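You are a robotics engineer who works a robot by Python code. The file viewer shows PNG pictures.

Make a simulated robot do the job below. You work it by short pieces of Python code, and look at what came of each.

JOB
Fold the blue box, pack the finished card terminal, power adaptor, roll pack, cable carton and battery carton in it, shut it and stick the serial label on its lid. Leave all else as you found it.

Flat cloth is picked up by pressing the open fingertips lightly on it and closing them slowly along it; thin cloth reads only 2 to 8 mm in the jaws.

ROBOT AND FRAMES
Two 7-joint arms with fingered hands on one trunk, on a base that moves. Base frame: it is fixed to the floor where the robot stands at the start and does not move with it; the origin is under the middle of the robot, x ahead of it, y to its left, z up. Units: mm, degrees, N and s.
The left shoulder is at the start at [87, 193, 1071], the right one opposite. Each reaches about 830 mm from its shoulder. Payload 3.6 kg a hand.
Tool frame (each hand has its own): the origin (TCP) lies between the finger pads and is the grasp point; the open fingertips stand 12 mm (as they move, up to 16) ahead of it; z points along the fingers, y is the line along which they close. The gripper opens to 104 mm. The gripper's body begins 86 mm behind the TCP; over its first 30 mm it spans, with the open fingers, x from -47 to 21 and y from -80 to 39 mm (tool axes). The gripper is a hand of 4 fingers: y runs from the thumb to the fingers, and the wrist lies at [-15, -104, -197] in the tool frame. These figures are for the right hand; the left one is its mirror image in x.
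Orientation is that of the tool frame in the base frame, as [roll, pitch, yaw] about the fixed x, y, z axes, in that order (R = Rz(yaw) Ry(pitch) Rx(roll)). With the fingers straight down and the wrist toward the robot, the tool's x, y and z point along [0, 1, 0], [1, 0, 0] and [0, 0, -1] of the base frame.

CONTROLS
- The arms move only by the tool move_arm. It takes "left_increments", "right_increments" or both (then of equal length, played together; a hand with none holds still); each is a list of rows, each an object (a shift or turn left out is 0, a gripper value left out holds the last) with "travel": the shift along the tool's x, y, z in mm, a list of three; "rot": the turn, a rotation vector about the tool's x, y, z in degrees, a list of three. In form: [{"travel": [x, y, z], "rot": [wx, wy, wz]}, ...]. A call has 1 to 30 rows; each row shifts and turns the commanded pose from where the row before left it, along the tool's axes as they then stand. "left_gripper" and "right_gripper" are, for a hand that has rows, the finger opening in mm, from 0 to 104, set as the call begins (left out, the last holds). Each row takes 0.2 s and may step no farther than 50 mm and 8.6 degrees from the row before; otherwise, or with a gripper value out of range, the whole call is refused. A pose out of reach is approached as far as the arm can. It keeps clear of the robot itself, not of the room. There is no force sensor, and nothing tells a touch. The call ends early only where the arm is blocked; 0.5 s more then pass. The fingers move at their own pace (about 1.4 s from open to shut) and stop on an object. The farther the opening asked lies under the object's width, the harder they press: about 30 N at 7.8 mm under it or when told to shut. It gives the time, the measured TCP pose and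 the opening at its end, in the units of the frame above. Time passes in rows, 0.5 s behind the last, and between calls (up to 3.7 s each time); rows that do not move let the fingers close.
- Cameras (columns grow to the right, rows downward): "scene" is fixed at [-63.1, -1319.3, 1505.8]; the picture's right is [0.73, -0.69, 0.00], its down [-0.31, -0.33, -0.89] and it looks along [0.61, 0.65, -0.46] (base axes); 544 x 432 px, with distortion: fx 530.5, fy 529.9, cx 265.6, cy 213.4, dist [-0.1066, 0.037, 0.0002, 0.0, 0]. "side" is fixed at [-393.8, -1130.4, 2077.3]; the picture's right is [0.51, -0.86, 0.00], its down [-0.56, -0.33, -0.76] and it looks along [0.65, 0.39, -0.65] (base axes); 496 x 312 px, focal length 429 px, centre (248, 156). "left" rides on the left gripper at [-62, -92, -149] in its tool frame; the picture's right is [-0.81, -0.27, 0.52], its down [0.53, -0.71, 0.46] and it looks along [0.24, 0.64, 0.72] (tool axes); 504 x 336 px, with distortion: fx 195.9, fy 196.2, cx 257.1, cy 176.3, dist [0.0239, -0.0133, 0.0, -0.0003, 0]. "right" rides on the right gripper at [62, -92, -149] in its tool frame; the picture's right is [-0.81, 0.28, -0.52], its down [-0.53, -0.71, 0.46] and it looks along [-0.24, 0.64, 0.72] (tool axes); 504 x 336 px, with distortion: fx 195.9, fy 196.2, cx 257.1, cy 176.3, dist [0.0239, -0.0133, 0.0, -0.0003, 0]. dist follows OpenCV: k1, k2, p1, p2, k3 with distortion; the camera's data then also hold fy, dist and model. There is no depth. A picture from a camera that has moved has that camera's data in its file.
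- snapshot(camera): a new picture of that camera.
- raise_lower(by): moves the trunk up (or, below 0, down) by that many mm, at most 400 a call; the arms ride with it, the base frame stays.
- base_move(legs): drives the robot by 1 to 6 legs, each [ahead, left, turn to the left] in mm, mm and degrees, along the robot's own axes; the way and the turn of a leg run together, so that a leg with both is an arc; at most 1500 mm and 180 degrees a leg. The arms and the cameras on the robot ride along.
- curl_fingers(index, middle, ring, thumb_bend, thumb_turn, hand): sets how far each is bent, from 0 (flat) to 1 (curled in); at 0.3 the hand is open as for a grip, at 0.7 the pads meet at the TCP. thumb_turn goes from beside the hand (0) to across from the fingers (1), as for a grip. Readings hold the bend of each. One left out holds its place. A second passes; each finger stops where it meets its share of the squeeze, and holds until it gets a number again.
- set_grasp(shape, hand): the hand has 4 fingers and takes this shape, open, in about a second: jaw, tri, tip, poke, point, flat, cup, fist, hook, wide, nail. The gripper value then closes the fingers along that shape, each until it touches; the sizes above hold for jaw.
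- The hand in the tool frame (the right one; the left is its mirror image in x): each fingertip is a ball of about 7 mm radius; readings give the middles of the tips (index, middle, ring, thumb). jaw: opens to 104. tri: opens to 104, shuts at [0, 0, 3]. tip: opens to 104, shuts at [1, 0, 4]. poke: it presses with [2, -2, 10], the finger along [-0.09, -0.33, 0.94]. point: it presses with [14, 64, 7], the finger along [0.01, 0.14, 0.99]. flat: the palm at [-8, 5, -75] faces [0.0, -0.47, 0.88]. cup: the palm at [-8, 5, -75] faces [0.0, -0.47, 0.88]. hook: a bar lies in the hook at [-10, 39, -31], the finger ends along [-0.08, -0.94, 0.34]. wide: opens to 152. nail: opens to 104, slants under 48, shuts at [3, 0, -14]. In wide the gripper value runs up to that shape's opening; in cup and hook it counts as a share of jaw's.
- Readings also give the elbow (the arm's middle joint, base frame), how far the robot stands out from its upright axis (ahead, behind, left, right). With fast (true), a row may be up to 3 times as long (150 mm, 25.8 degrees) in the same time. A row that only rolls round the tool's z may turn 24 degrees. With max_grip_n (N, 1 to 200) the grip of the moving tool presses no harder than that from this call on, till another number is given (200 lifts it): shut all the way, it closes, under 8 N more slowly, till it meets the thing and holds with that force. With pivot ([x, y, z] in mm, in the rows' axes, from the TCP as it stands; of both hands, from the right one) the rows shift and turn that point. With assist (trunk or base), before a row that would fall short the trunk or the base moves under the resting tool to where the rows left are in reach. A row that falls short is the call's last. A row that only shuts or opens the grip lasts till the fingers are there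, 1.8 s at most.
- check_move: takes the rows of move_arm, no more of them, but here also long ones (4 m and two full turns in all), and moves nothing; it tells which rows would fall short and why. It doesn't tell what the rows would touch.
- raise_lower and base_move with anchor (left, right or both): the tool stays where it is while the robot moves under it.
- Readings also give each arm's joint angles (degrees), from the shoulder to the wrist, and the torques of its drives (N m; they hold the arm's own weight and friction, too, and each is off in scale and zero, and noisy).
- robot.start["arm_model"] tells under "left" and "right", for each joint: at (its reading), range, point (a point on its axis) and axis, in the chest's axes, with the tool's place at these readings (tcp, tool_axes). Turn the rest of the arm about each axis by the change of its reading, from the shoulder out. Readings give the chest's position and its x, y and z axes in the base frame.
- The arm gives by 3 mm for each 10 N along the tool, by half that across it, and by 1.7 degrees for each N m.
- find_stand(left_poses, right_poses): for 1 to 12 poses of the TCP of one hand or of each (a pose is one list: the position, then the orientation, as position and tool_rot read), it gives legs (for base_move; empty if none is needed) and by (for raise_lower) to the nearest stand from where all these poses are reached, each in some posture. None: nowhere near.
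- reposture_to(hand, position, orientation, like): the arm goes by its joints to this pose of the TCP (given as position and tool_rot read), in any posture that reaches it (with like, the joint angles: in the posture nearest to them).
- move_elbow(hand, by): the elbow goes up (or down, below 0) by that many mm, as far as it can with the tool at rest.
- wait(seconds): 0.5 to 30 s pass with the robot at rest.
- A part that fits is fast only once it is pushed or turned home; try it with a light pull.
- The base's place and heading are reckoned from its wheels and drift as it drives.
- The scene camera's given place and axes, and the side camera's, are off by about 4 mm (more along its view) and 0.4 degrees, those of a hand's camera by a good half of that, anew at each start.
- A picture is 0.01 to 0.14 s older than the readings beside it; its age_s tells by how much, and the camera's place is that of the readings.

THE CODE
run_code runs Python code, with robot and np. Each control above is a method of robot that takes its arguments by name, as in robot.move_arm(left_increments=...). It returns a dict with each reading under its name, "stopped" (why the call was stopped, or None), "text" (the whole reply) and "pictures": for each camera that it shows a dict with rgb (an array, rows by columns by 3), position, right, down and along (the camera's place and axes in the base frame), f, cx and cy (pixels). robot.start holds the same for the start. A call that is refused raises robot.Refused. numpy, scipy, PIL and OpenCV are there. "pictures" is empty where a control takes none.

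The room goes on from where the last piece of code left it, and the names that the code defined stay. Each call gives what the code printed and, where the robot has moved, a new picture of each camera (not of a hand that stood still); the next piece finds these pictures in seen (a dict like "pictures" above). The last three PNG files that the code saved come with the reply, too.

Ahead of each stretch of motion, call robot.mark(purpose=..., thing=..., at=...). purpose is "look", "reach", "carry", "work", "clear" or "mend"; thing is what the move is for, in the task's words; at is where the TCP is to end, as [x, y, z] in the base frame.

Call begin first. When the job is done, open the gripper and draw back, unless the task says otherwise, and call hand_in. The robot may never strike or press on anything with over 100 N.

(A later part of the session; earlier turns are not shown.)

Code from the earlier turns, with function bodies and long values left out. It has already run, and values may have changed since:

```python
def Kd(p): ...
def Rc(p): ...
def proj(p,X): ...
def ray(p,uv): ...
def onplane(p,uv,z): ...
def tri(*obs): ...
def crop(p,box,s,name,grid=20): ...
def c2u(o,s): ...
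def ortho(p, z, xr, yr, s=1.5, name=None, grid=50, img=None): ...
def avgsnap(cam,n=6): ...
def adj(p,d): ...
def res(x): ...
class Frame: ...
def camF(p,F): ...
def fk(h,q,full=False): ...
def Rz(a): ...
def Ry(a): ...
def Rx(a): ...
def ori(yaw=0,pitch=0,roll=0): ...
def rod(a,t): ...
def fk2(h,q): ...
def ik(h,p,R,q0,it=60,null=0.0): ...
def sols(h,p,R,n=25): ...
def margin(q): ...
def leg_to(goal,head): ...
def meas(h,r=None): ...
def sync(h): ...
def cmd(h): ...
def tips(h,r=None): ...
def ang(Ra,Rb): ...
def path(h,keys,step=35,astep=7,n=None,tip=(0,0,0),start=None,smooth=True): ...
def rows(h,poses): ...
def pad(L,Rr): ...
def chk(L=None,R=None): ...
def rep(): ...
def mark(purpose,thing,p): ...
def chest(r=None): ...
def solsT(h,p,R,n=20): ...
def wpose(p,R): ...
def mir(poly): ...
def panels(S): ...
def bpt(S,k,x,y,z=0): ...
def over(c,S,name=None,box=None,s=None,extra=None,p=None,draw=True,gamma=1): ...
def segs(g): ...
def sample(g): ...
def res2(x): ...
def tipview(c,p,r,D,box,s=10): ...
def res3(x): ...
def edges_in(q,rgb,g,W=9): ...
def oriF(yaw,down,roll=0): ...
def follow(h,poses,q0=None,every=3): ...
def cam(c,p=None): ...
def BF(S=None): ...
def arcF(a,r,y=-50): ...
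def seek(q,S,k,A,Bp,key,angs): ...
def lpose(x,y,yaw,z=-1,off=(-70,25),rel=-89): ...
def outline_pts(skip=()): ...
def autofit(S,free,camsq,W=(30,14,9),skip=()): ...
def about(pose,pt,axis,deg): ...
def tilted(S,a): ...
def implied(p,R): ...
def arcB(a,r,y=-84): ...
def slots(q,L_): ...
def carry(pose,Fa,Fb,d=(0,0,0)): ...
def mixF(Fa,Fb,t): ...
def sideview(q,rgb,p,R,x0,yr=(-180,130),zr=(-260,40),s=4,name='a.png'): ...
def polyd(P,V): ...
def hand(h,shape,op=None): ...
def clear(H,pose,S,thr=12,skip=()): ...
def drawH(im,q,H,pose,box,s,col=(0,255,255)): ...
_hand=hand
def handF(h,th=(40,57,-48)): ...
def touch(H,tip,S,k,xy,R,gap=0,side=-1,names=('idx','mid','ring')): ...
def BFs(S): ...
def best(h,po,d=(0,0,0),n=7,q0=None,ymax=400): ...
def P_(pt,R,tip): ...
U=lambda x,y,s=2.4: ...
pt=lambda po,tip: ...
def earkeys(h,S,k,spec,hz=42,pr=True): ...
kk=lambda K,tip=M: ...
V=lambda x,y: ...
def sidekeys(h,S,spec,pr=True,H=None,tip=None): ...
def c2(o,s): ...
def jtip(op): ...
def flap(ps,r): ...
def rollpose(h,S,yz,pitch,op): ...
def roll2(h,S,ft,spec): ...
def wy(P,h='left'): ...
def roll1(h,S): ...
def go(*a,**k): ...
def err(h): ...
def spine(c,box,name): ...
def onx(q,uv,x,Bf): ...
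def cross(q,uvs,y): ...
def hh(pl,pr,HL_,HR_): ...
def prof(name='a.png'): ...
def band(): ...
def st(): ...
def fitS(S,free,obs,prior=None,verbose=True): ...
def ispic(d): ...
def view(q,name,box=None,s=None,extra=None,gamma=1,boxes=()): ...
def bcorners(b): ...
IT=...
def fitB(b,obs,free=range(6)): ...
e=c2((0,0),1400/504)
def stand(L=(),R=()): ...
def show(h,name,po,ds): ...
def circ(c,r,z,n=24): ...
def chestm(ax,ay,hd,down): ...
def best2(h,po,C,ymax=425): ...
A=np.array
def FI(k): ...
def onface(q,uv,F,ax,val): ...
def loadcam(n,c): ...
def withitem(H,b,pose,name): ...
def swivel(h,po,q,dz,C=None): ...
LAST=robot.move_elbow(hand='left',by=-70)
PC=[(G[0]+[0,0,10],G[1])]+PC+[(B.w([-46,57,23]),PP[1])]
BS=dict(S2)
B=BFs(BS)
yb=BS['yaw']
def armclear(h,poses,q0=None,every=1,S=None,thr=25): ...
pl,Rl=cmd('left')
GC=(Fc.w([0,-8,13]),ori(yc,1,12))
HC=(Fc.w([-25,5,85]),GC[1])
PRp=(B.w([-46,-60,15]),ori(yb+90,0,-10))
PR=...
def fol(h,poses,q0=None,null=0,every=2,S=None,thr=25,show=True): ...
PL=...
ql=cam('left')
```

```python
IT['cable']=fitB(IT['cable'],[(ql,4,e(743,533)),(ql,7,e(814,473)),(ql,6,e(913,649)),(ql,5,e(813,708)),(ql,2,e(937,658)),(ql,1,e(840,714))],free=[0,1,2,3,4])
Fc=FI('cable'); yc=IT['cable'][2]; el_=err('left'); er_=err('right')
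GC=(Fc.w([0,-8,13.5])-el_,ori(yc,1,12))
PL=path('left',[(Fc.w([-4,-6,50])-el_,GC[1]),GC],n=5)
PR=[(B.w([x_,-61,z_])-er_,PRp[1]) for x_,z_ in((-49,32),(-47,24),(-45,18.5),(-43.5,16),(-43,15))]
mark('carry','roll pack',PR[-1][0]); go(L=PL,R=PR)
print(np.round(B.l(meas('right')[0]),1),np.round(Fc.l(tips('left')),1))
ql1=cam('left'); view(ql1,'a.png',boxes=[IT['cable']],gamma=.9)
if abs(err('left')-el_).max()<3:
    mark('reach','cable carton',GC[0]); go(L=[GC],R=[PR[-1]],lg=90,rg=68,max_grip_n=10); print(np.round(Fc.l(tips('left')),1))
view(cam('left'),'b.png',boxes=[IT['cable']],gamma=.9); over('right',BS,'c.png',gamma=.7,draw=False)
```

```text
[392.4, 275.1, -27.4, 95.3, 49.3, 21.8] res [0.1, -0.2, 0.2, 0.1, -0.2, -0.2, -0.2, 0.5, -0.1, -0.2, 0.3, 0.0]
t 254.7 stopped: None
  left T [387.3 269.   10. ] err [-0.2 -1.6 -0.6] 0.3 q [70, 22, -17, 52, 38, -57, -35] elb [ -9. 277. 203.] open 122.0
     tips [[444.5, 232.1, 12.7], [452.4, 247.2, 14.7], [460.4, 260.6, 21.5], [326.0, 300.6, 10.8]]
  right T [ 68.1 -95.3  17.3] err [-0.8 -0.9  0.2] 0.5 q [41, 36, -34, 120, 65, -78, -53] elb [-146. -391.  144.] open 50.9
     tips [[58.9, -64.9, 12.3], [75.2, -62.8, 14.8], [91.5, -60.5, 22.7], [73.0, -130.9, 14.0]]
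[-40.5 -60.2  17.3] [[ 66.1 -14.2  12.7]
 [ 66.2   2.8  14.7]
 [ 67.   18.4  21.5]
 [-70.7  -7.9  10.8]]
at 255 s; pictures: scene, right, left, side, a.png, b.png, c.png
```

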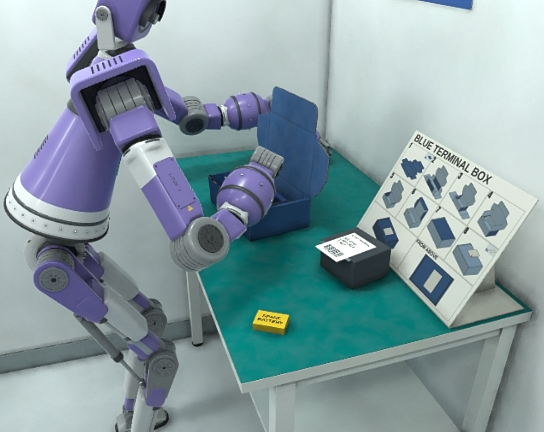

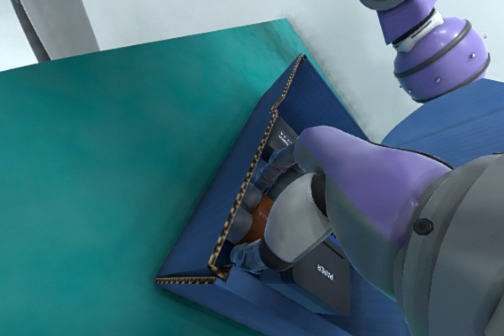

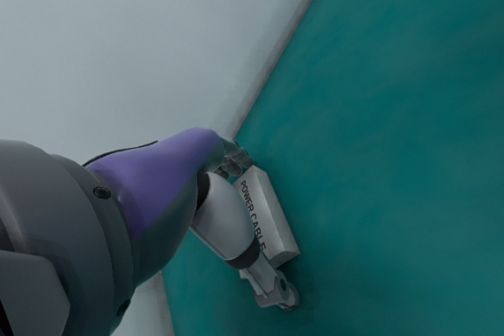

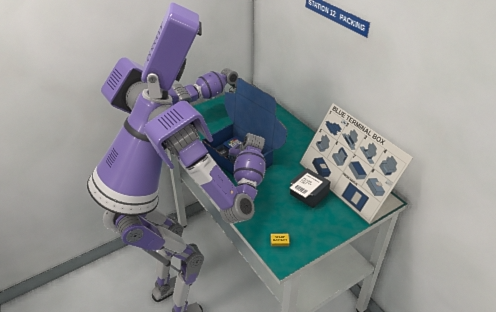

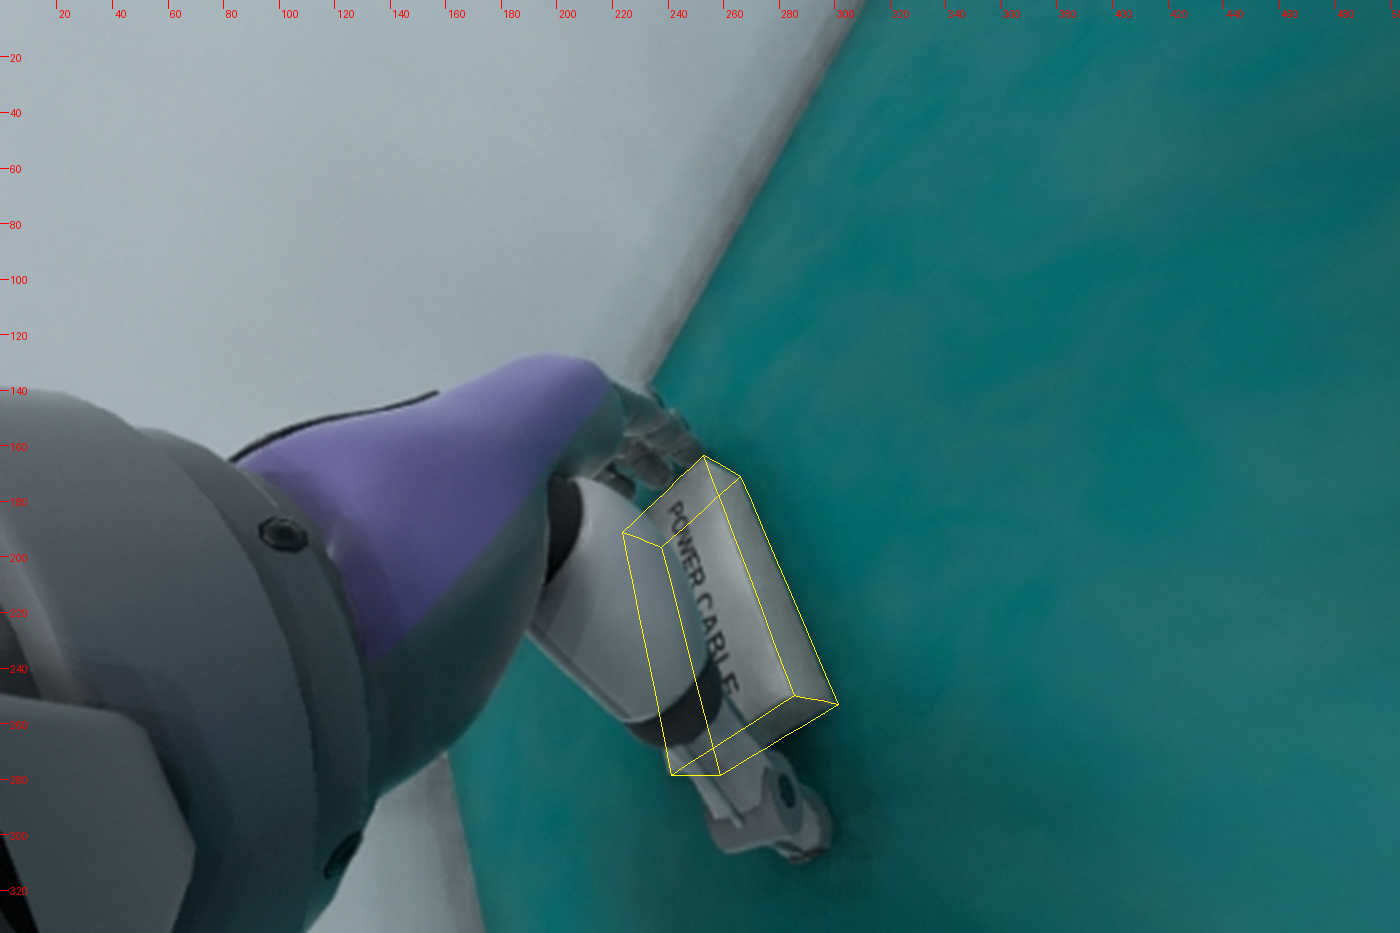

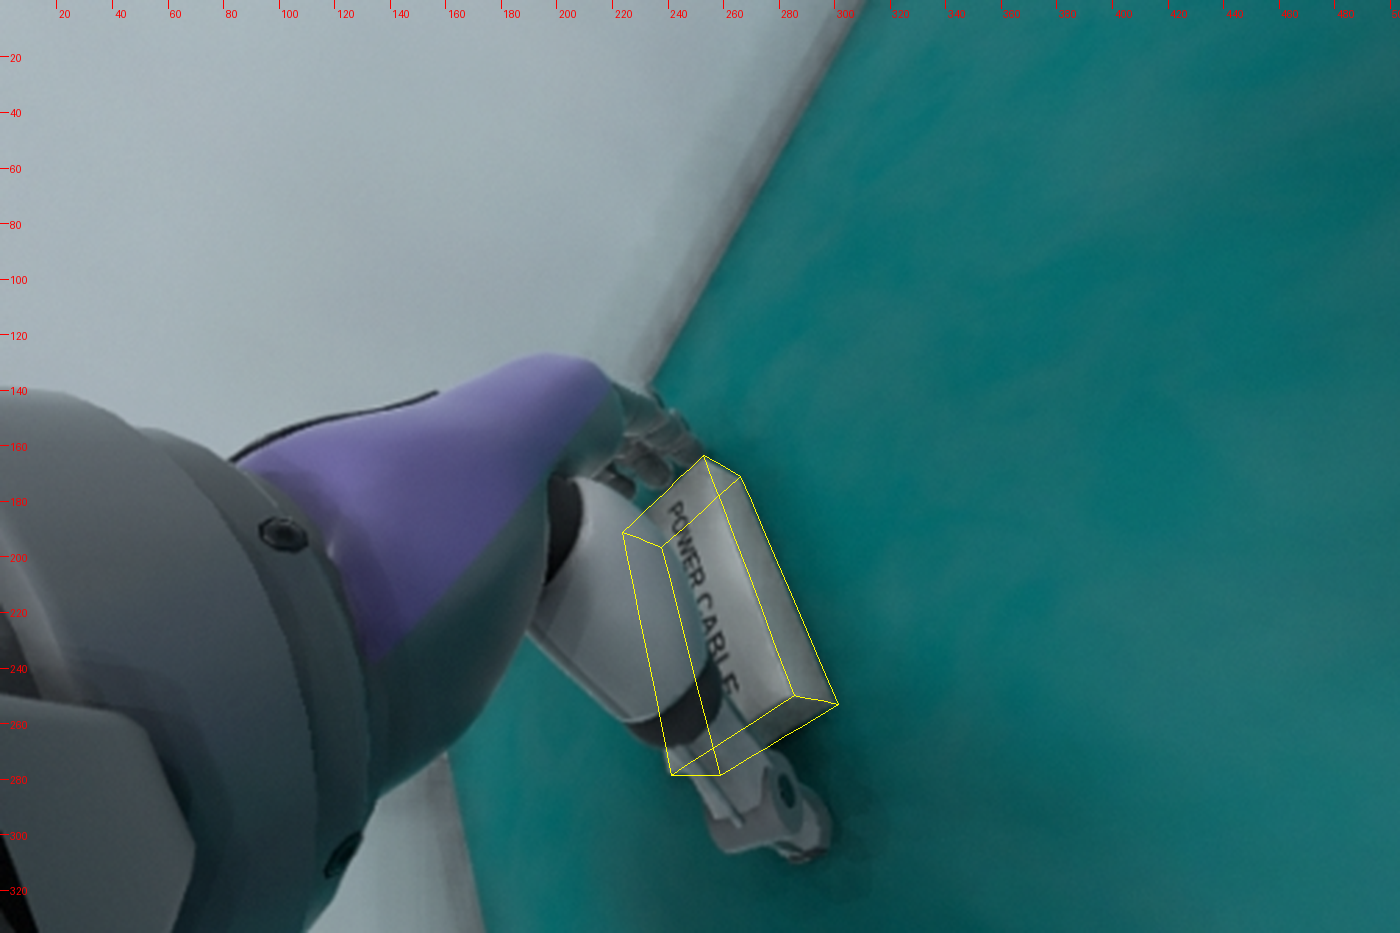

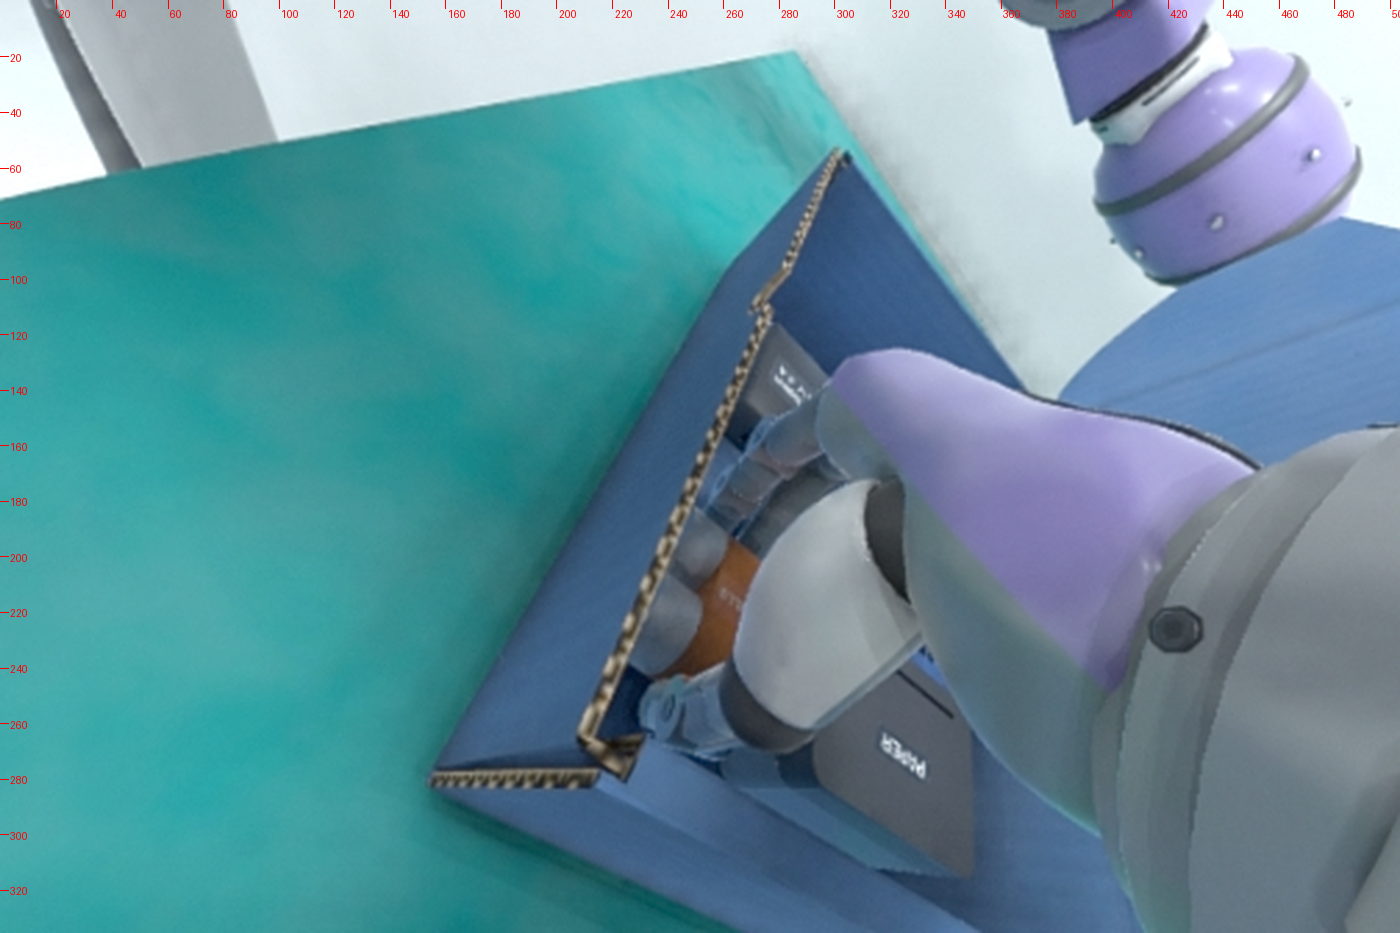

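```python
pl,Rl=cmd('left'); pr,Rr=cmd('right')
mark('reach','cable carton',pl)
go(L=[(pl+Fc.R@A([2,0,3]),Rl)],R=[(pr+[-.5,0,-2.3],Rr)],lg=104,quiet=True)
go(L=[cmd('left')],R=[cmd('right')],lg=89,rg=68,max_grip_n=10); print(np.round(Fc.l(tips('left')),1),np.round(B.l(tips('right')),1))
view(cam('left'),'b.png',boxes=[IT['cable']],gamma=.9); over('right',BS,'c.png',gamma=.7,draw=False)
```

```text
t 256.9 stopped: None
  left T [390.8 269.4  16.1] err [ 1.6 -0.3  2.5] 0.5 q [71, 22, -17, 52, 38, -57, -35] elb [ -7. 278. 207.] open 93.5
     tips [[437.5, 239.1, 12.6], [442.7, 255.8, 15.9], [449.1, 269.9, 22.4], [343.6, 294.6, 12.2]]
  right T [ 67.5 -95.7  14.2] err [-0.8 -1.3 -0.6] 0.5 q [41, 36, -34, 120, 65, -78, -53] elb [-145. -390.  140.] open 67.9
     tips [[57.5, -55.5, 9.4], [73.0, -53.5, 12.2], [89.8, -51.1, 18.9], [73.7, -137.5, 11.1]]
[[ 56.6 -11.2  12.6]
 [ 53.6   6.   15.9]
 [ 52.8  21.5  22.4]
 [-52.3  -5.1  12.2]] [[ -45.8  -19.4    9.4]
 [ -30.1  -19.5   12.2]
 [ -13.2  -19.4   18.9]
 [ -40.6 -102.8   11.1]]
at 257 s; pictures: scene, right, left, side, b.png, c.png
```

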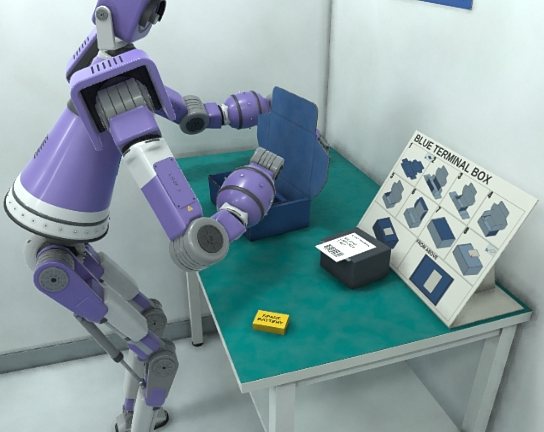

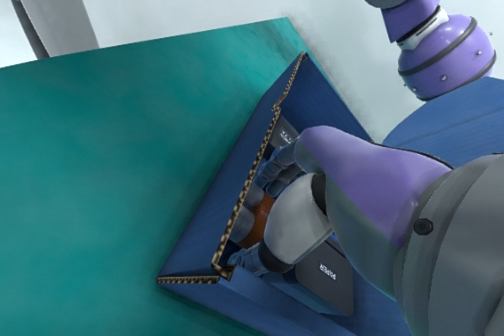

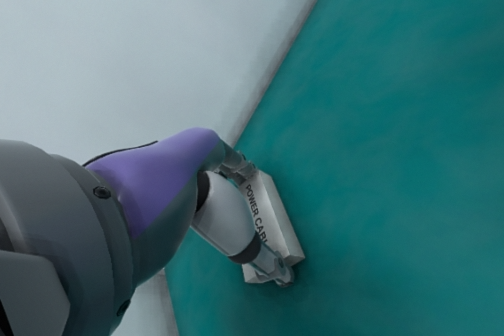

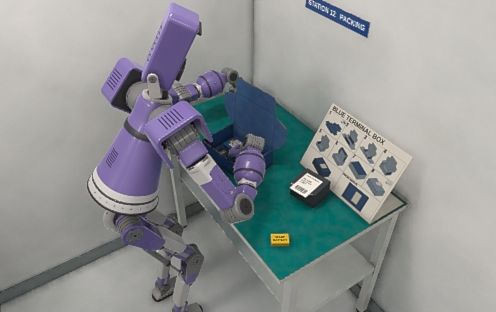

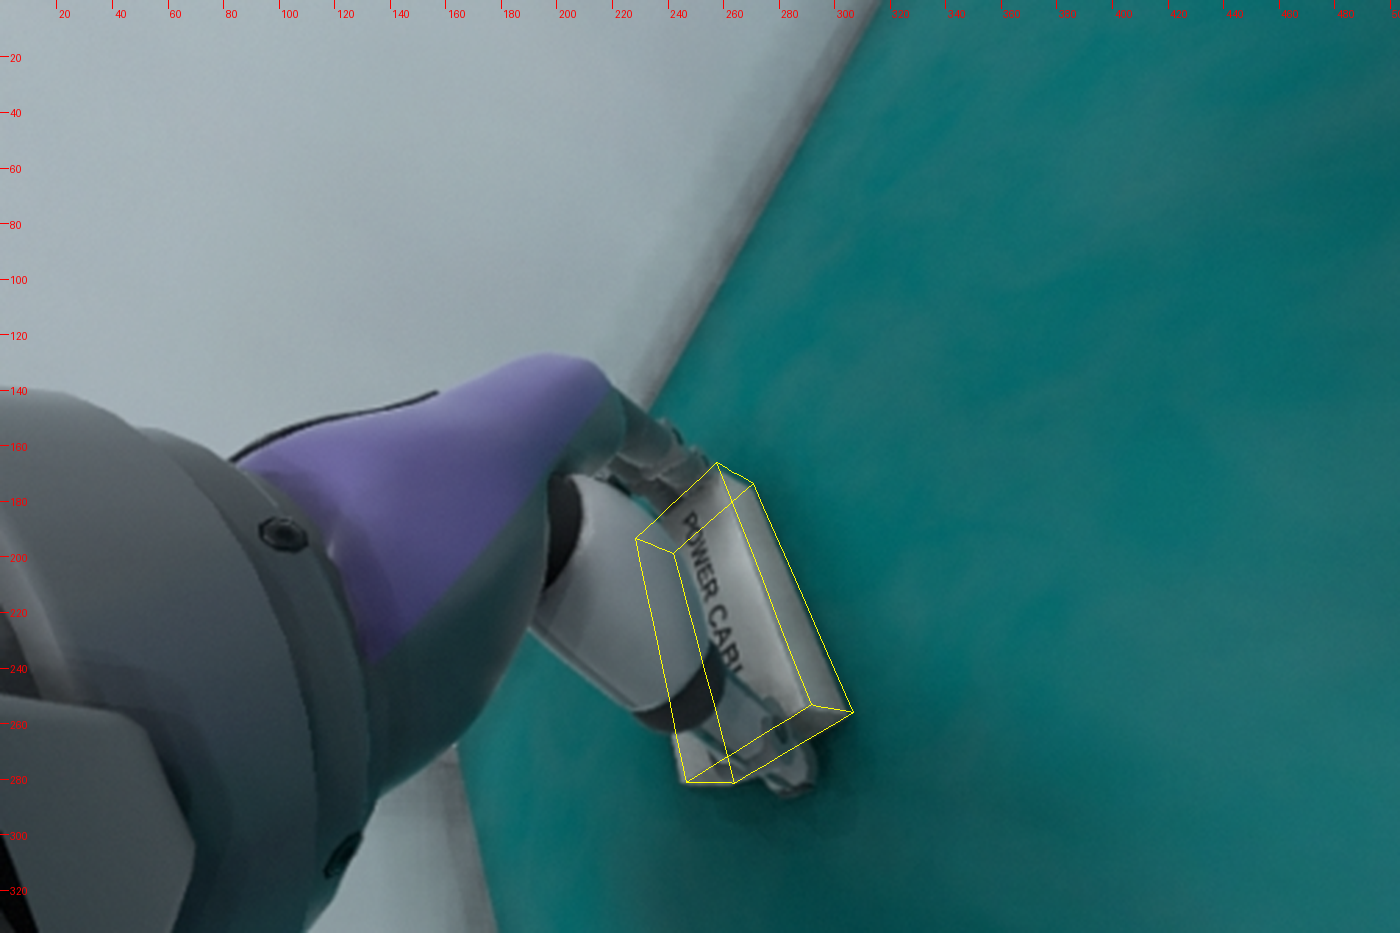

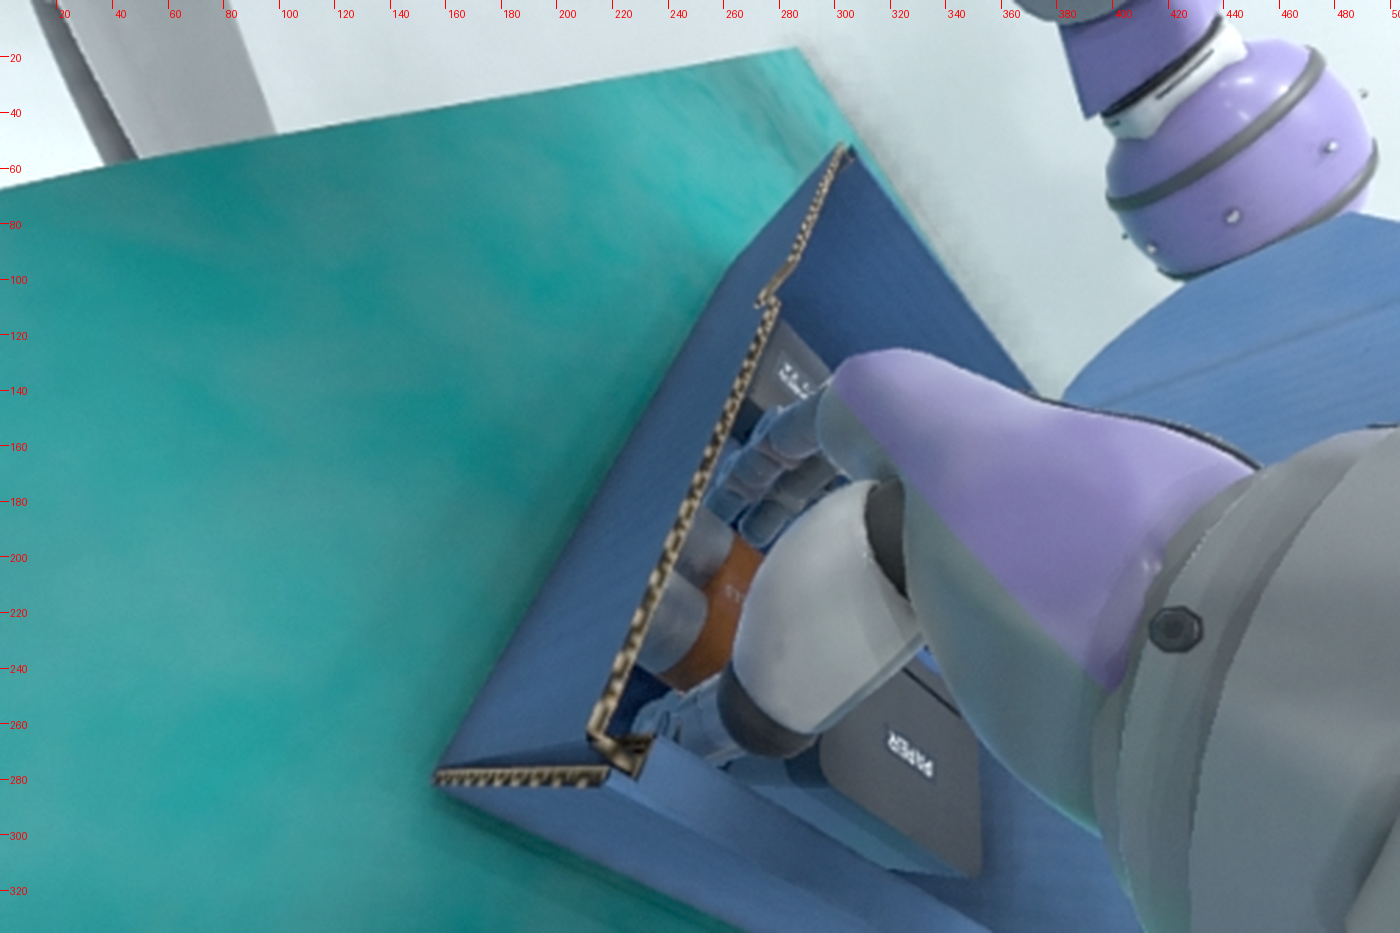

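```python
SK=('base','eFL','eFR','eBL','eBR')
pl,Rl=cmd('left'); pr,Rr=cmd('right')
Hcab=withitem(_hand('left','jaw',94),IT['cable'],meas('left'),'cab')
CP=(B.w([27,35,52]),ori(yb-90,1,12))
PL=[(pl+[0,0,8],Rl)]+path('left',[(pl+[-10,3,50],Rl),(A([290,298,100]),ori(-25,1,8)),(A([160,288,112]),ori(-24,2,3)),(A([78,190,120]),ori(-44,0,3)),(A([84,85,122]),ori(-70,0,8)),(B.w([22,38,110]),CP[1]),(B.w([27,35,70]),CP[1])],start=(pl+[0,0,8],Rl),step=38,astep=7)
IT['batt'][1]=-505.5; Fb=FI('batt')
HB=(Fb.w([-3,8,70]),ori(IT['batt'][2]+90,0,0))
PR=path('right',[(pr+[-3,0,45],Rr),(B.w([-48,-62,104]),Rr),(A([50,-200,122]),ori(88,0,-8)),(A([0,-380,112]),ori(66,0,-3)),HB],step=36,astep=7)
print(len(PL),len(PR)); L2,R2=pad(PL,PR)
for i,(a_,b_) in enumerate(zip(L2,R2)): print(i,clear(Hcab,a_,BS,18,skip=SK),clear(_hand('right','jaw',68),b_,BS,12,skip=SK),hh(a_,b_,Hcab,_hand('right','jaw',68)))
q=fol('left',PL,null=.005,every=3); q=fol('right',PR,null=.005,every=4); chk(L=PL,R=PR)
```

```text
21 16
0 ['cab-table 5'] ['thumb-pR 12@-48,-245', 'thumb-IR 11@-48,-222'] cam-ring 297
1 [] [] cam-ring 297
2 [] [] cam-ring 299
3 [] [] cam-ring 321
4 [] [] cam-ring 357
5 [] [] cam-ring 392
6 [] [] cam-ring 422
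7 [] [] cam-idx 451
8 [] [] cam-idx 480
9 [] [] cam-idx 510
10 [] [] idx-idx 512
11 [] [] idx-idx 503
12 [] [] idx-idx 499
13 [] [] idx-idx 501
14 [] [] idx-idx 505
15 ['cab-pL 17@40,222'] [] idx-idx 510
16 [] [] idx-idx 483
17 [] [] idx-idx 451
18 [] [] idx-idx 418
19 [] [] idx-idx 404
20 [] [] idx-idx 402
    0 [389. 270.  22.] [71, 23, -17, 54, 38, -59, -34] [ -7. 279. 206.] [] 
    3 [335. 289.  89.] [64, 32, -12, 78, 41, -74, -25] [-46. 324. 195.] [] 
    6 [231. 296. 107.] [45, 41, 0, 105, 49, -82, -14] [-128.  368.  173.] [] 
    9 [138. 278. 114.] [26, 44, 13, 123, 58, -85, -10] [-203.  388.  166.] [] 
    12 [ 78. 191. 120.] [25, 44, 6, 138, 61, -88, -9] [-208.  386.  164.] [] 
    15 [ 81. 119. 122.] [37, 42, -12, 137, 61, -89, -16] [-156.  369.  160.] [] 
    18 [107.  25. 116.] [52, 30, -30, 128, 57, -89, -24] [-89. 310. 150.] [] 
    20 [122.   8.  70.] [49, 29, -34, 121, 54, -82, -34] [-98. 301. 140.] [] 
  max |elbow y| 389 end [49, 29, -34, 121, 54, -82, -34] [-98. 301. 140.]
    0 [ 66. -94.  47.] [44, 37, -33, 124, 67, -81, -49] [-133. -393.  148.] [] 
    4 [  54. -160.  120.] [43, 48, -19, 133, 80, -85, -40] [-146. -446.  190.] [] 
    8 [  28. -290.  119.] [5, 64, 20, 131, 94, -76, -50] [-259. -503.  253.] [] 
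    12 [  -9. -411.  106.] [-12, 52, 46, 119, 97, -87, -61] [-328. -478.  232.] [] 
    15 [ -33. -497.   70.] [-14, 50, 51, 102, 97, -89, -72] [-341. -472.  230.] [] 
  max |elbow y| 503 end [-14, 50, 51, 102, 97, -89, -72] [-341. -472.  230.]
check: every row is in reach
at 257 s; pictures: scene, side
```

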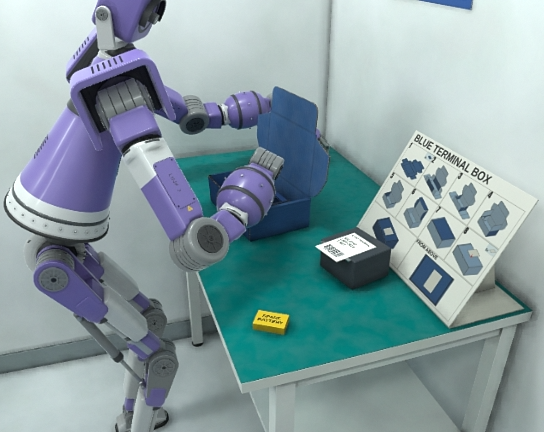

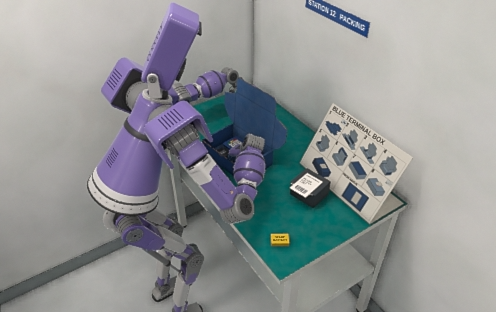

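```python
mark('carry','cable carton',CP[0])
go(L=PL[:2],R=PR[:2],quiet=True); print(LAST['left_opening'],np.round(A(LAST['left_fingertips']),1).tolist())
if 91.5<LAST['left_opening']<96:
    go(L=PL[2:],R=PR[2:])
    print(np.round(B.l(meas('left')[0]),1))
ql=cam('left'); qr=cam('right'); over('left',BS,'a.png',gamma=.7); view(qr,'b.png',boxes=[IT['batt']])
```

```text
95.9 [[-6.1, 55.3, 3.7], [11.4, 52.3, 4.0], [28.0, 52.3, 0.1], [0.9, -54.7, 3.1]]
t 262.6 stopped: None
  left T [124.2   7.2  72.5] err [ 1.8 -0.9  2.5] 0.5 q [47, 25, -31, 121, 52, -84, -36] elb [-107.  286.  129.] open 92.7
     tips [[127.4, -49.2, 68.7], [142.8, -45.0, 71.9], [157.2, -39.0, 79.8], [118.4, 58.9, 68.7]]
  right T [ -33.9 -496.7   69.8] err [-0.7  0.5 -0.2] 0.5 q [-9, 48, 50, 102, 94, -94, -72] elb [-334. -466.  216.] open 68.0
     tips [[-15.2, -459.6, 65.7], [-2.1, -468.6, 65.7], [12.7, -478.5, 69.5], [-57.6, -531.7, 66.9]]
[28.7 33.9 72.5]
at 263 s; pictures: scene, right, left, side, a.png, b.png
```

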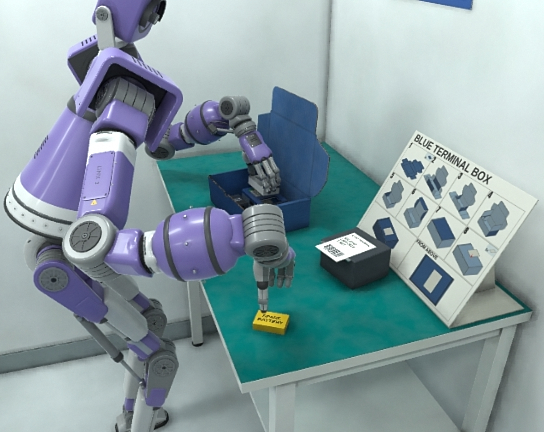

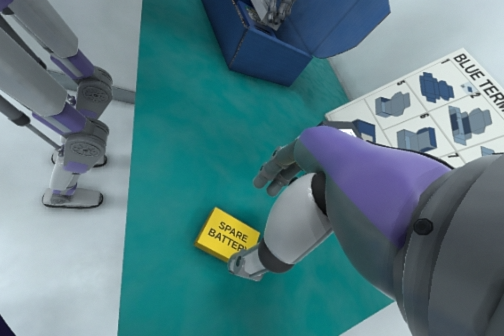

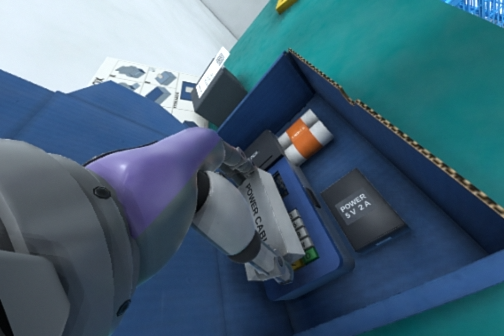

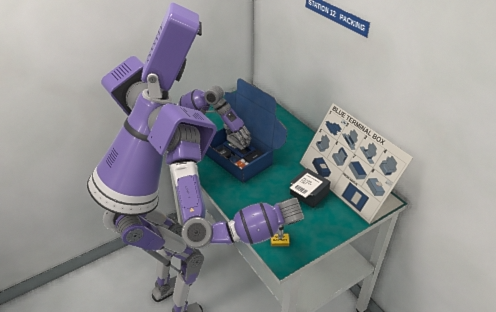

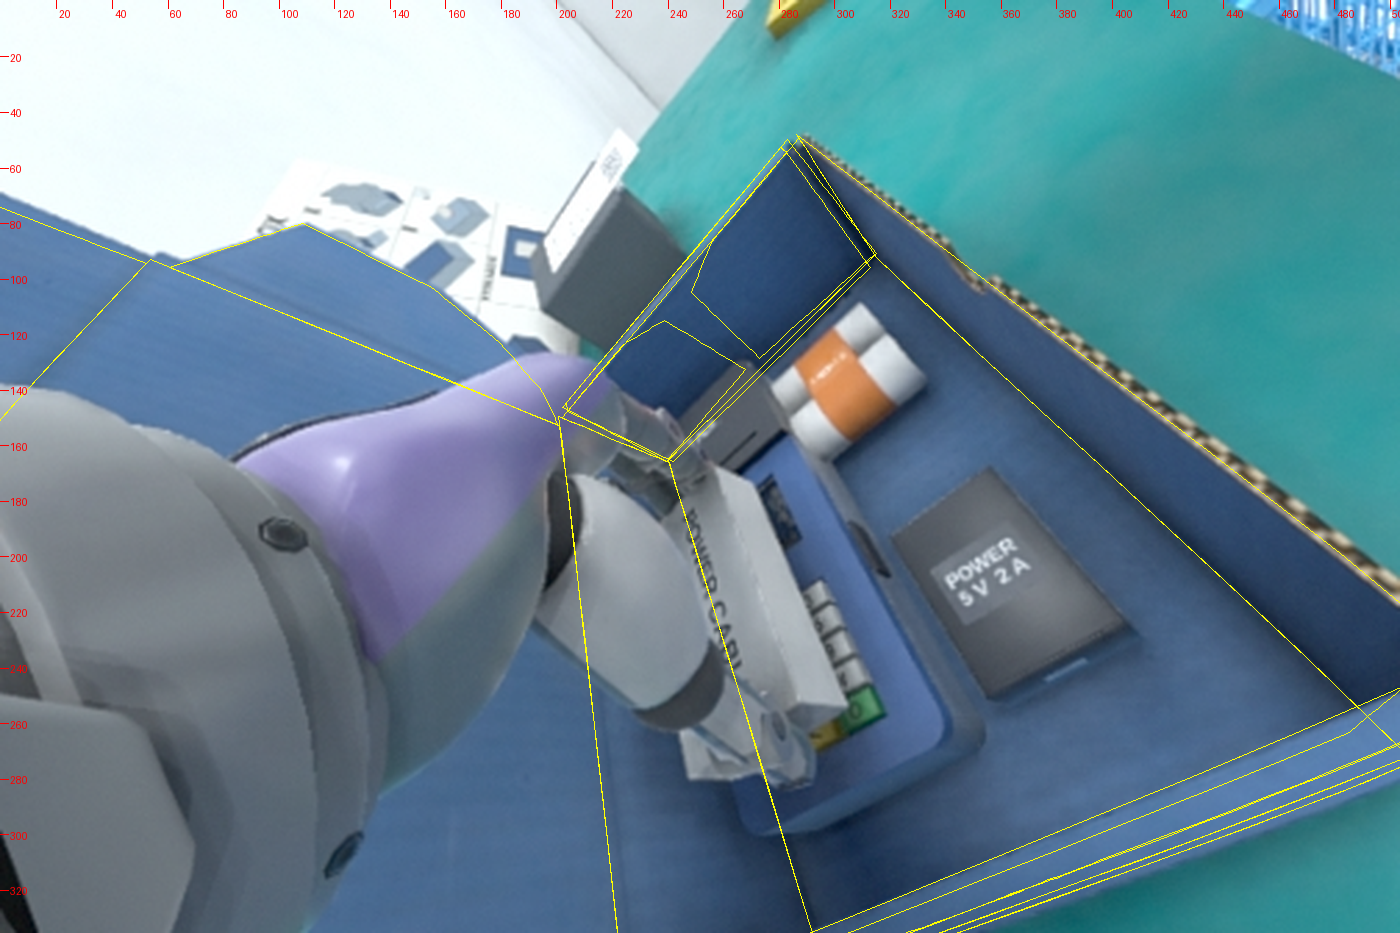

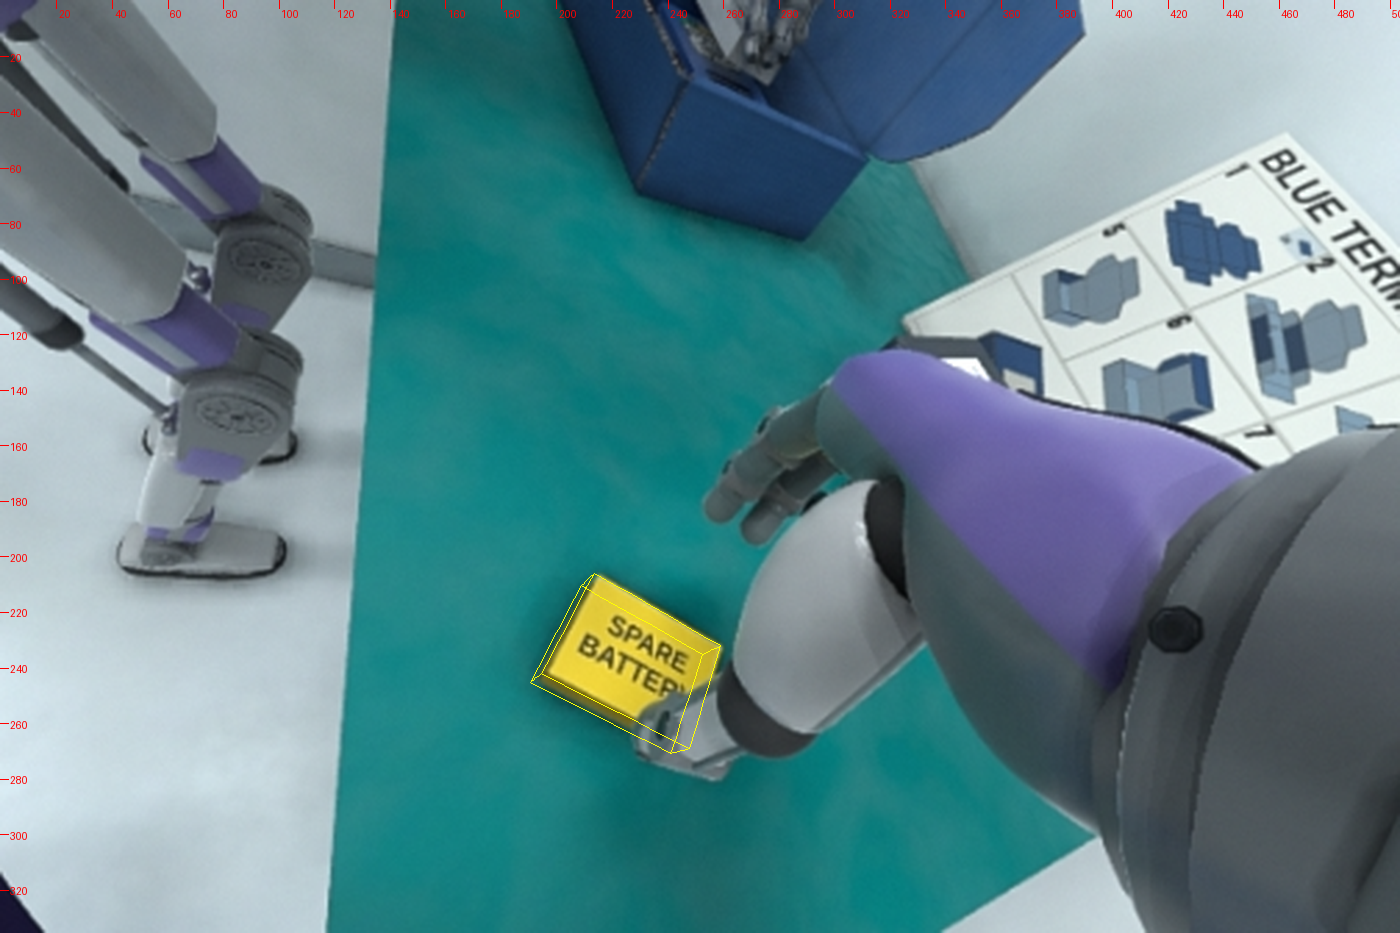

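```python
IT['batt']=fitB(IT['batt'],[(qr,5,e(597,574)),(qr,4,e(722,646)),(qr,6,e(548,672)),(qr,2,e(536,681)),(qr,(6,7),e(635,716))],free=[0,1,2])
Fb=FI('batt'); GB=(Fb.w([-7,0,11.5]),ori(IT['batt'][2]+90,0,0))
pl,Rl=cmd('left')
PL=[(B.w([26,35,z_]),Rl) for z_ in(63,57,54,52.5)]
PR=[(Fb.w([-7,1,z_]),GB[1]) for z_ in(52,33,19,11.5)]
mark('carry','cable carton',PL[-1][0]); go(L=PL,R=PR)
print(np.round(B.l(meas('left')[0]),1),np.round(Fb.l(tips('right')),1))
over('left',BS,'a.png',gamma=.7,draw=False); view(cam('right'),'b.png',boxes=[IT['batt']])
```

```text
[-33.3, -505.3, -34.2, 64.9, 44.6, 16.0] res [0.5, -0.5, 0.8, -0.4, -0.3, 0.2, -0.4, 0.2, -0.3]
t 263.9 stopped: None
  left T [121.9   7.4  56. ] err [ 0.4 -0.6  3.5] 0.5 q [45, 26, -31, 120, 51, -82, -38] elb [-110.  292.  124.] open 92.7
     tips [[125.1, -49.0, 52.2], [140.4, -44.8, 55.4], [154.8, -38.8, 63.3], [116.1, 59.1, 52.2]]
  right T [ -38.6 -500.8    9.8] err [-0.1 -0.2 -1.7] 0.5 q [-8, 45, 44, 96, 90, -89, -80] elb [-334. -455.  202.] open 68.0
     tips [[-20.0, -463.6, 5.6], [-6.8, -472.6, 5.6], [8.0, -482.5, 9.4], [-62.2, -535.7, 7.0]]
[26.4 34.4 56. ] [[-12.4  41.9   5.6]
 [  3.5  41.9   5.6]
 [ 21.3  42.1   9.4]
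 [ -6.8 -41.4   7. ]]
at 264 s; pictures: scene, right, left, side, a.png, b.png
```

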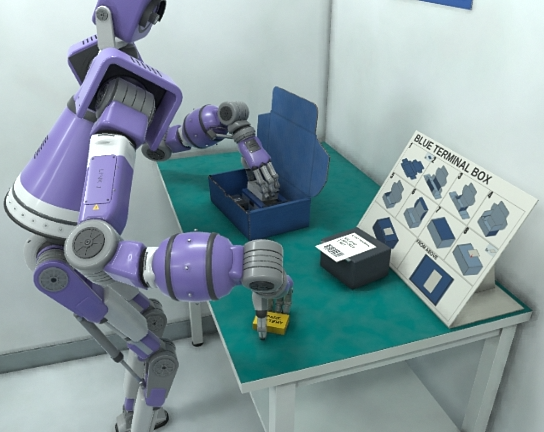

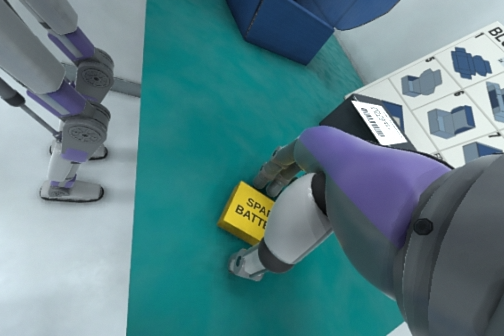

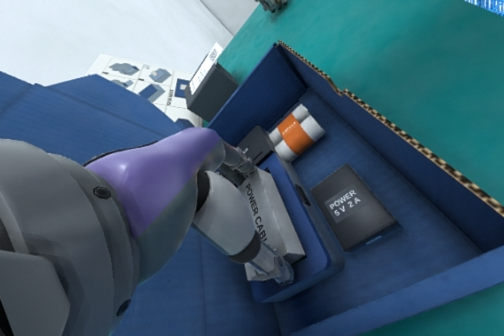

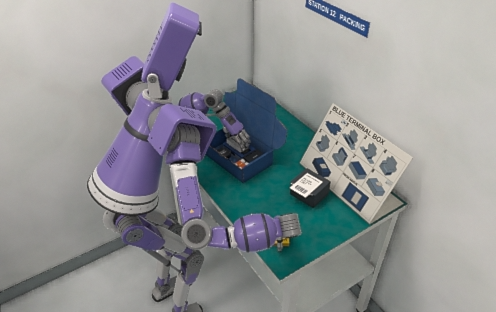

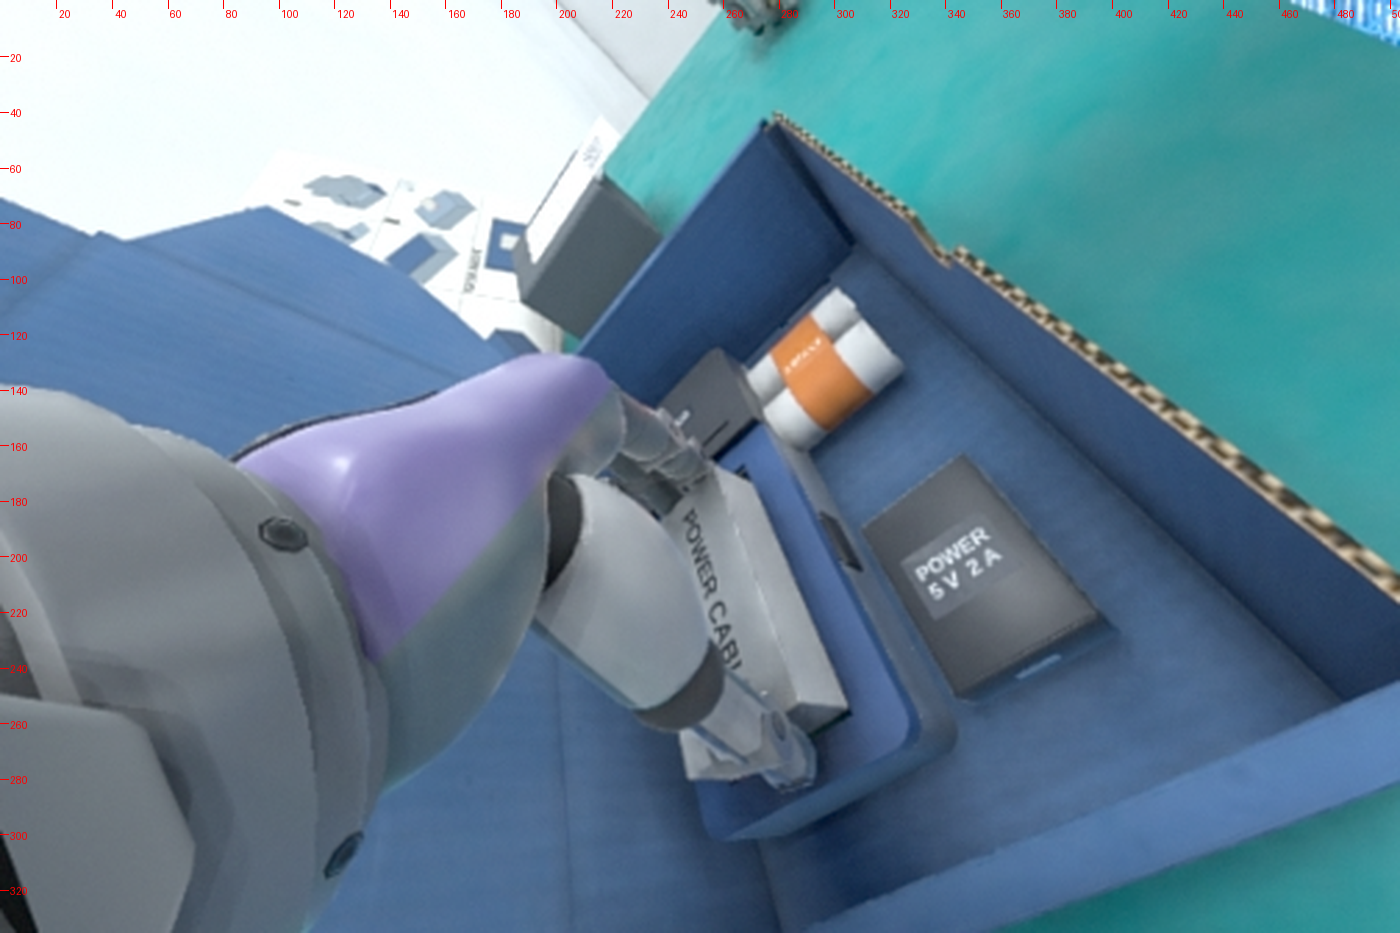

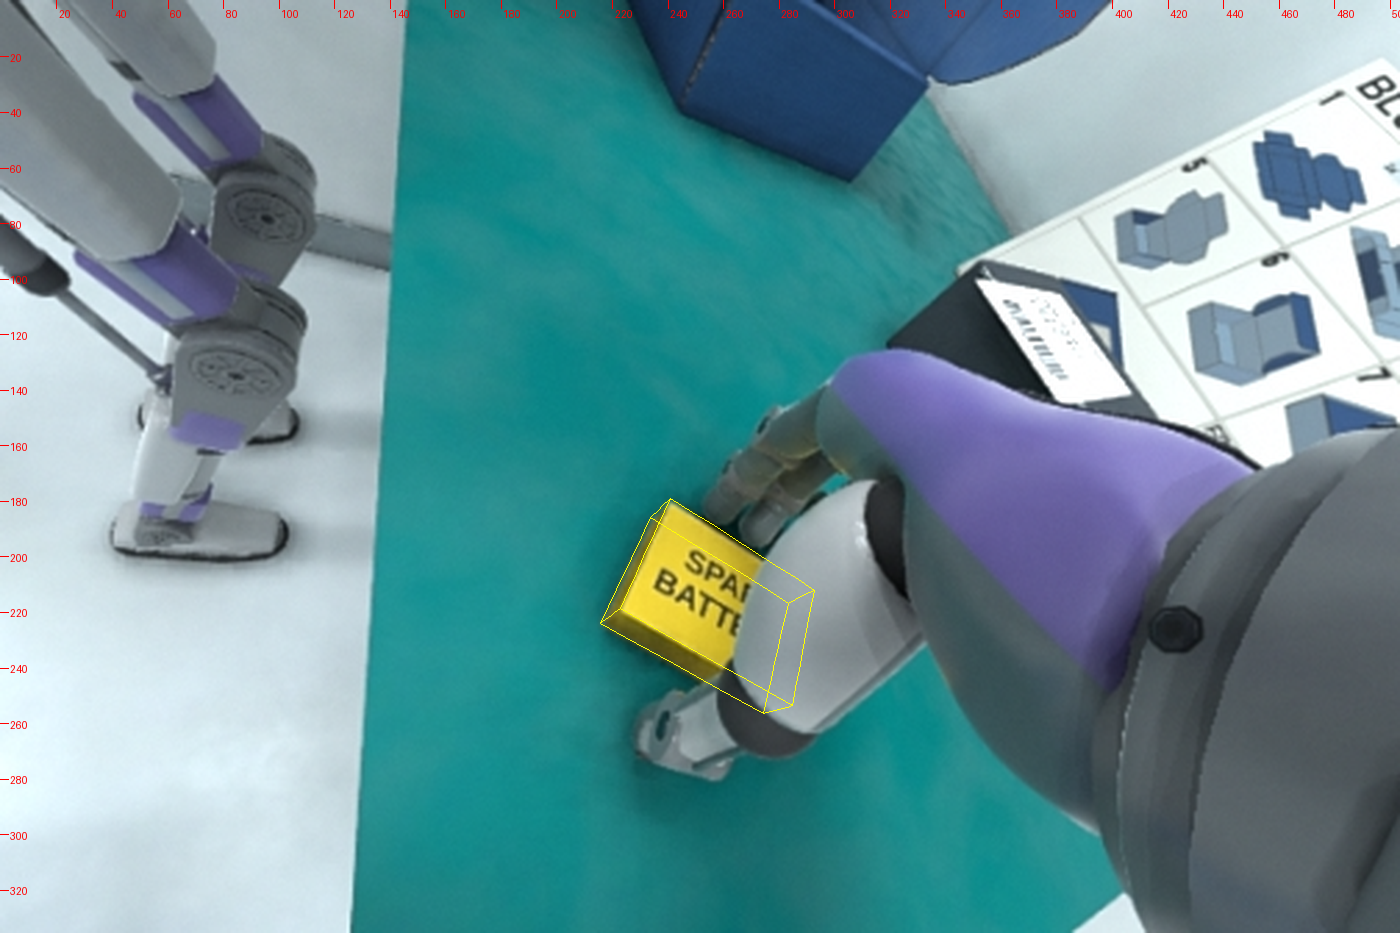

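```python
pl,Rl=cmd('left'); pr,Rr=cmd('right')
mark('reach','battery carton',pr)
go(L=[(pl+[0,0,-1.5],Rl)],R=[(pr+[0,0,1],Rr)],rg=52,quiet=True)
go(L=[cmd('left')],R=[cmd('right')],lg=107,rg=39,max_grip_n=10); print(np.round(Fb.l(tips('right')),1),np.round(B.l(tips('left')),1))
over('left',BS,'a.png',gamma=.7,draw=False); view(cam('right'),'b.png',boxes=[IT['batt']])
```

```text
t 266.5 stopped: None
  left T [121.3   6.8  52.8] err [-0.2 -1.2  1.8] 0.5 q [45, 26, -32, 120, 51, -82, -38] elb [-113.  288.  125.] open 105.3
     tips [[123.8, -53.0, 50.7], [140.3, -51.2, 53.0], [154.1, -49.9, 61.7], [113.7, 67.0, 50.3]]
  right T [ -38.4 -500.2   11.9] err [ 0.1  0.3 -0.6] 0.4 q [-8, 45, 44, 96, 90, -89, -80] elb [-333. -454.  200.] open 40.0
     tips [[-28.4, -474.0, 7.6], [-14.1, -483.6, 7.5], [-0.7, -494.8, 11.1], [-54.4, -524.3, 9.0]]
[[-13.5  28.6   7.6]
 [  3.7  28.7   7.5]
 [ 21.1  27.   11.1]
 [ -6.7 -27.6   9. ]] [[ 20.3 -25.7  50.7]
 [ 36.9 -26.1  53. ]
 [ 50.7 -26.7  61.7]
 [ 26.1  94.6  50.3]]
at 266 s; pictures: scene, right, left, side, a.png, b.png
```

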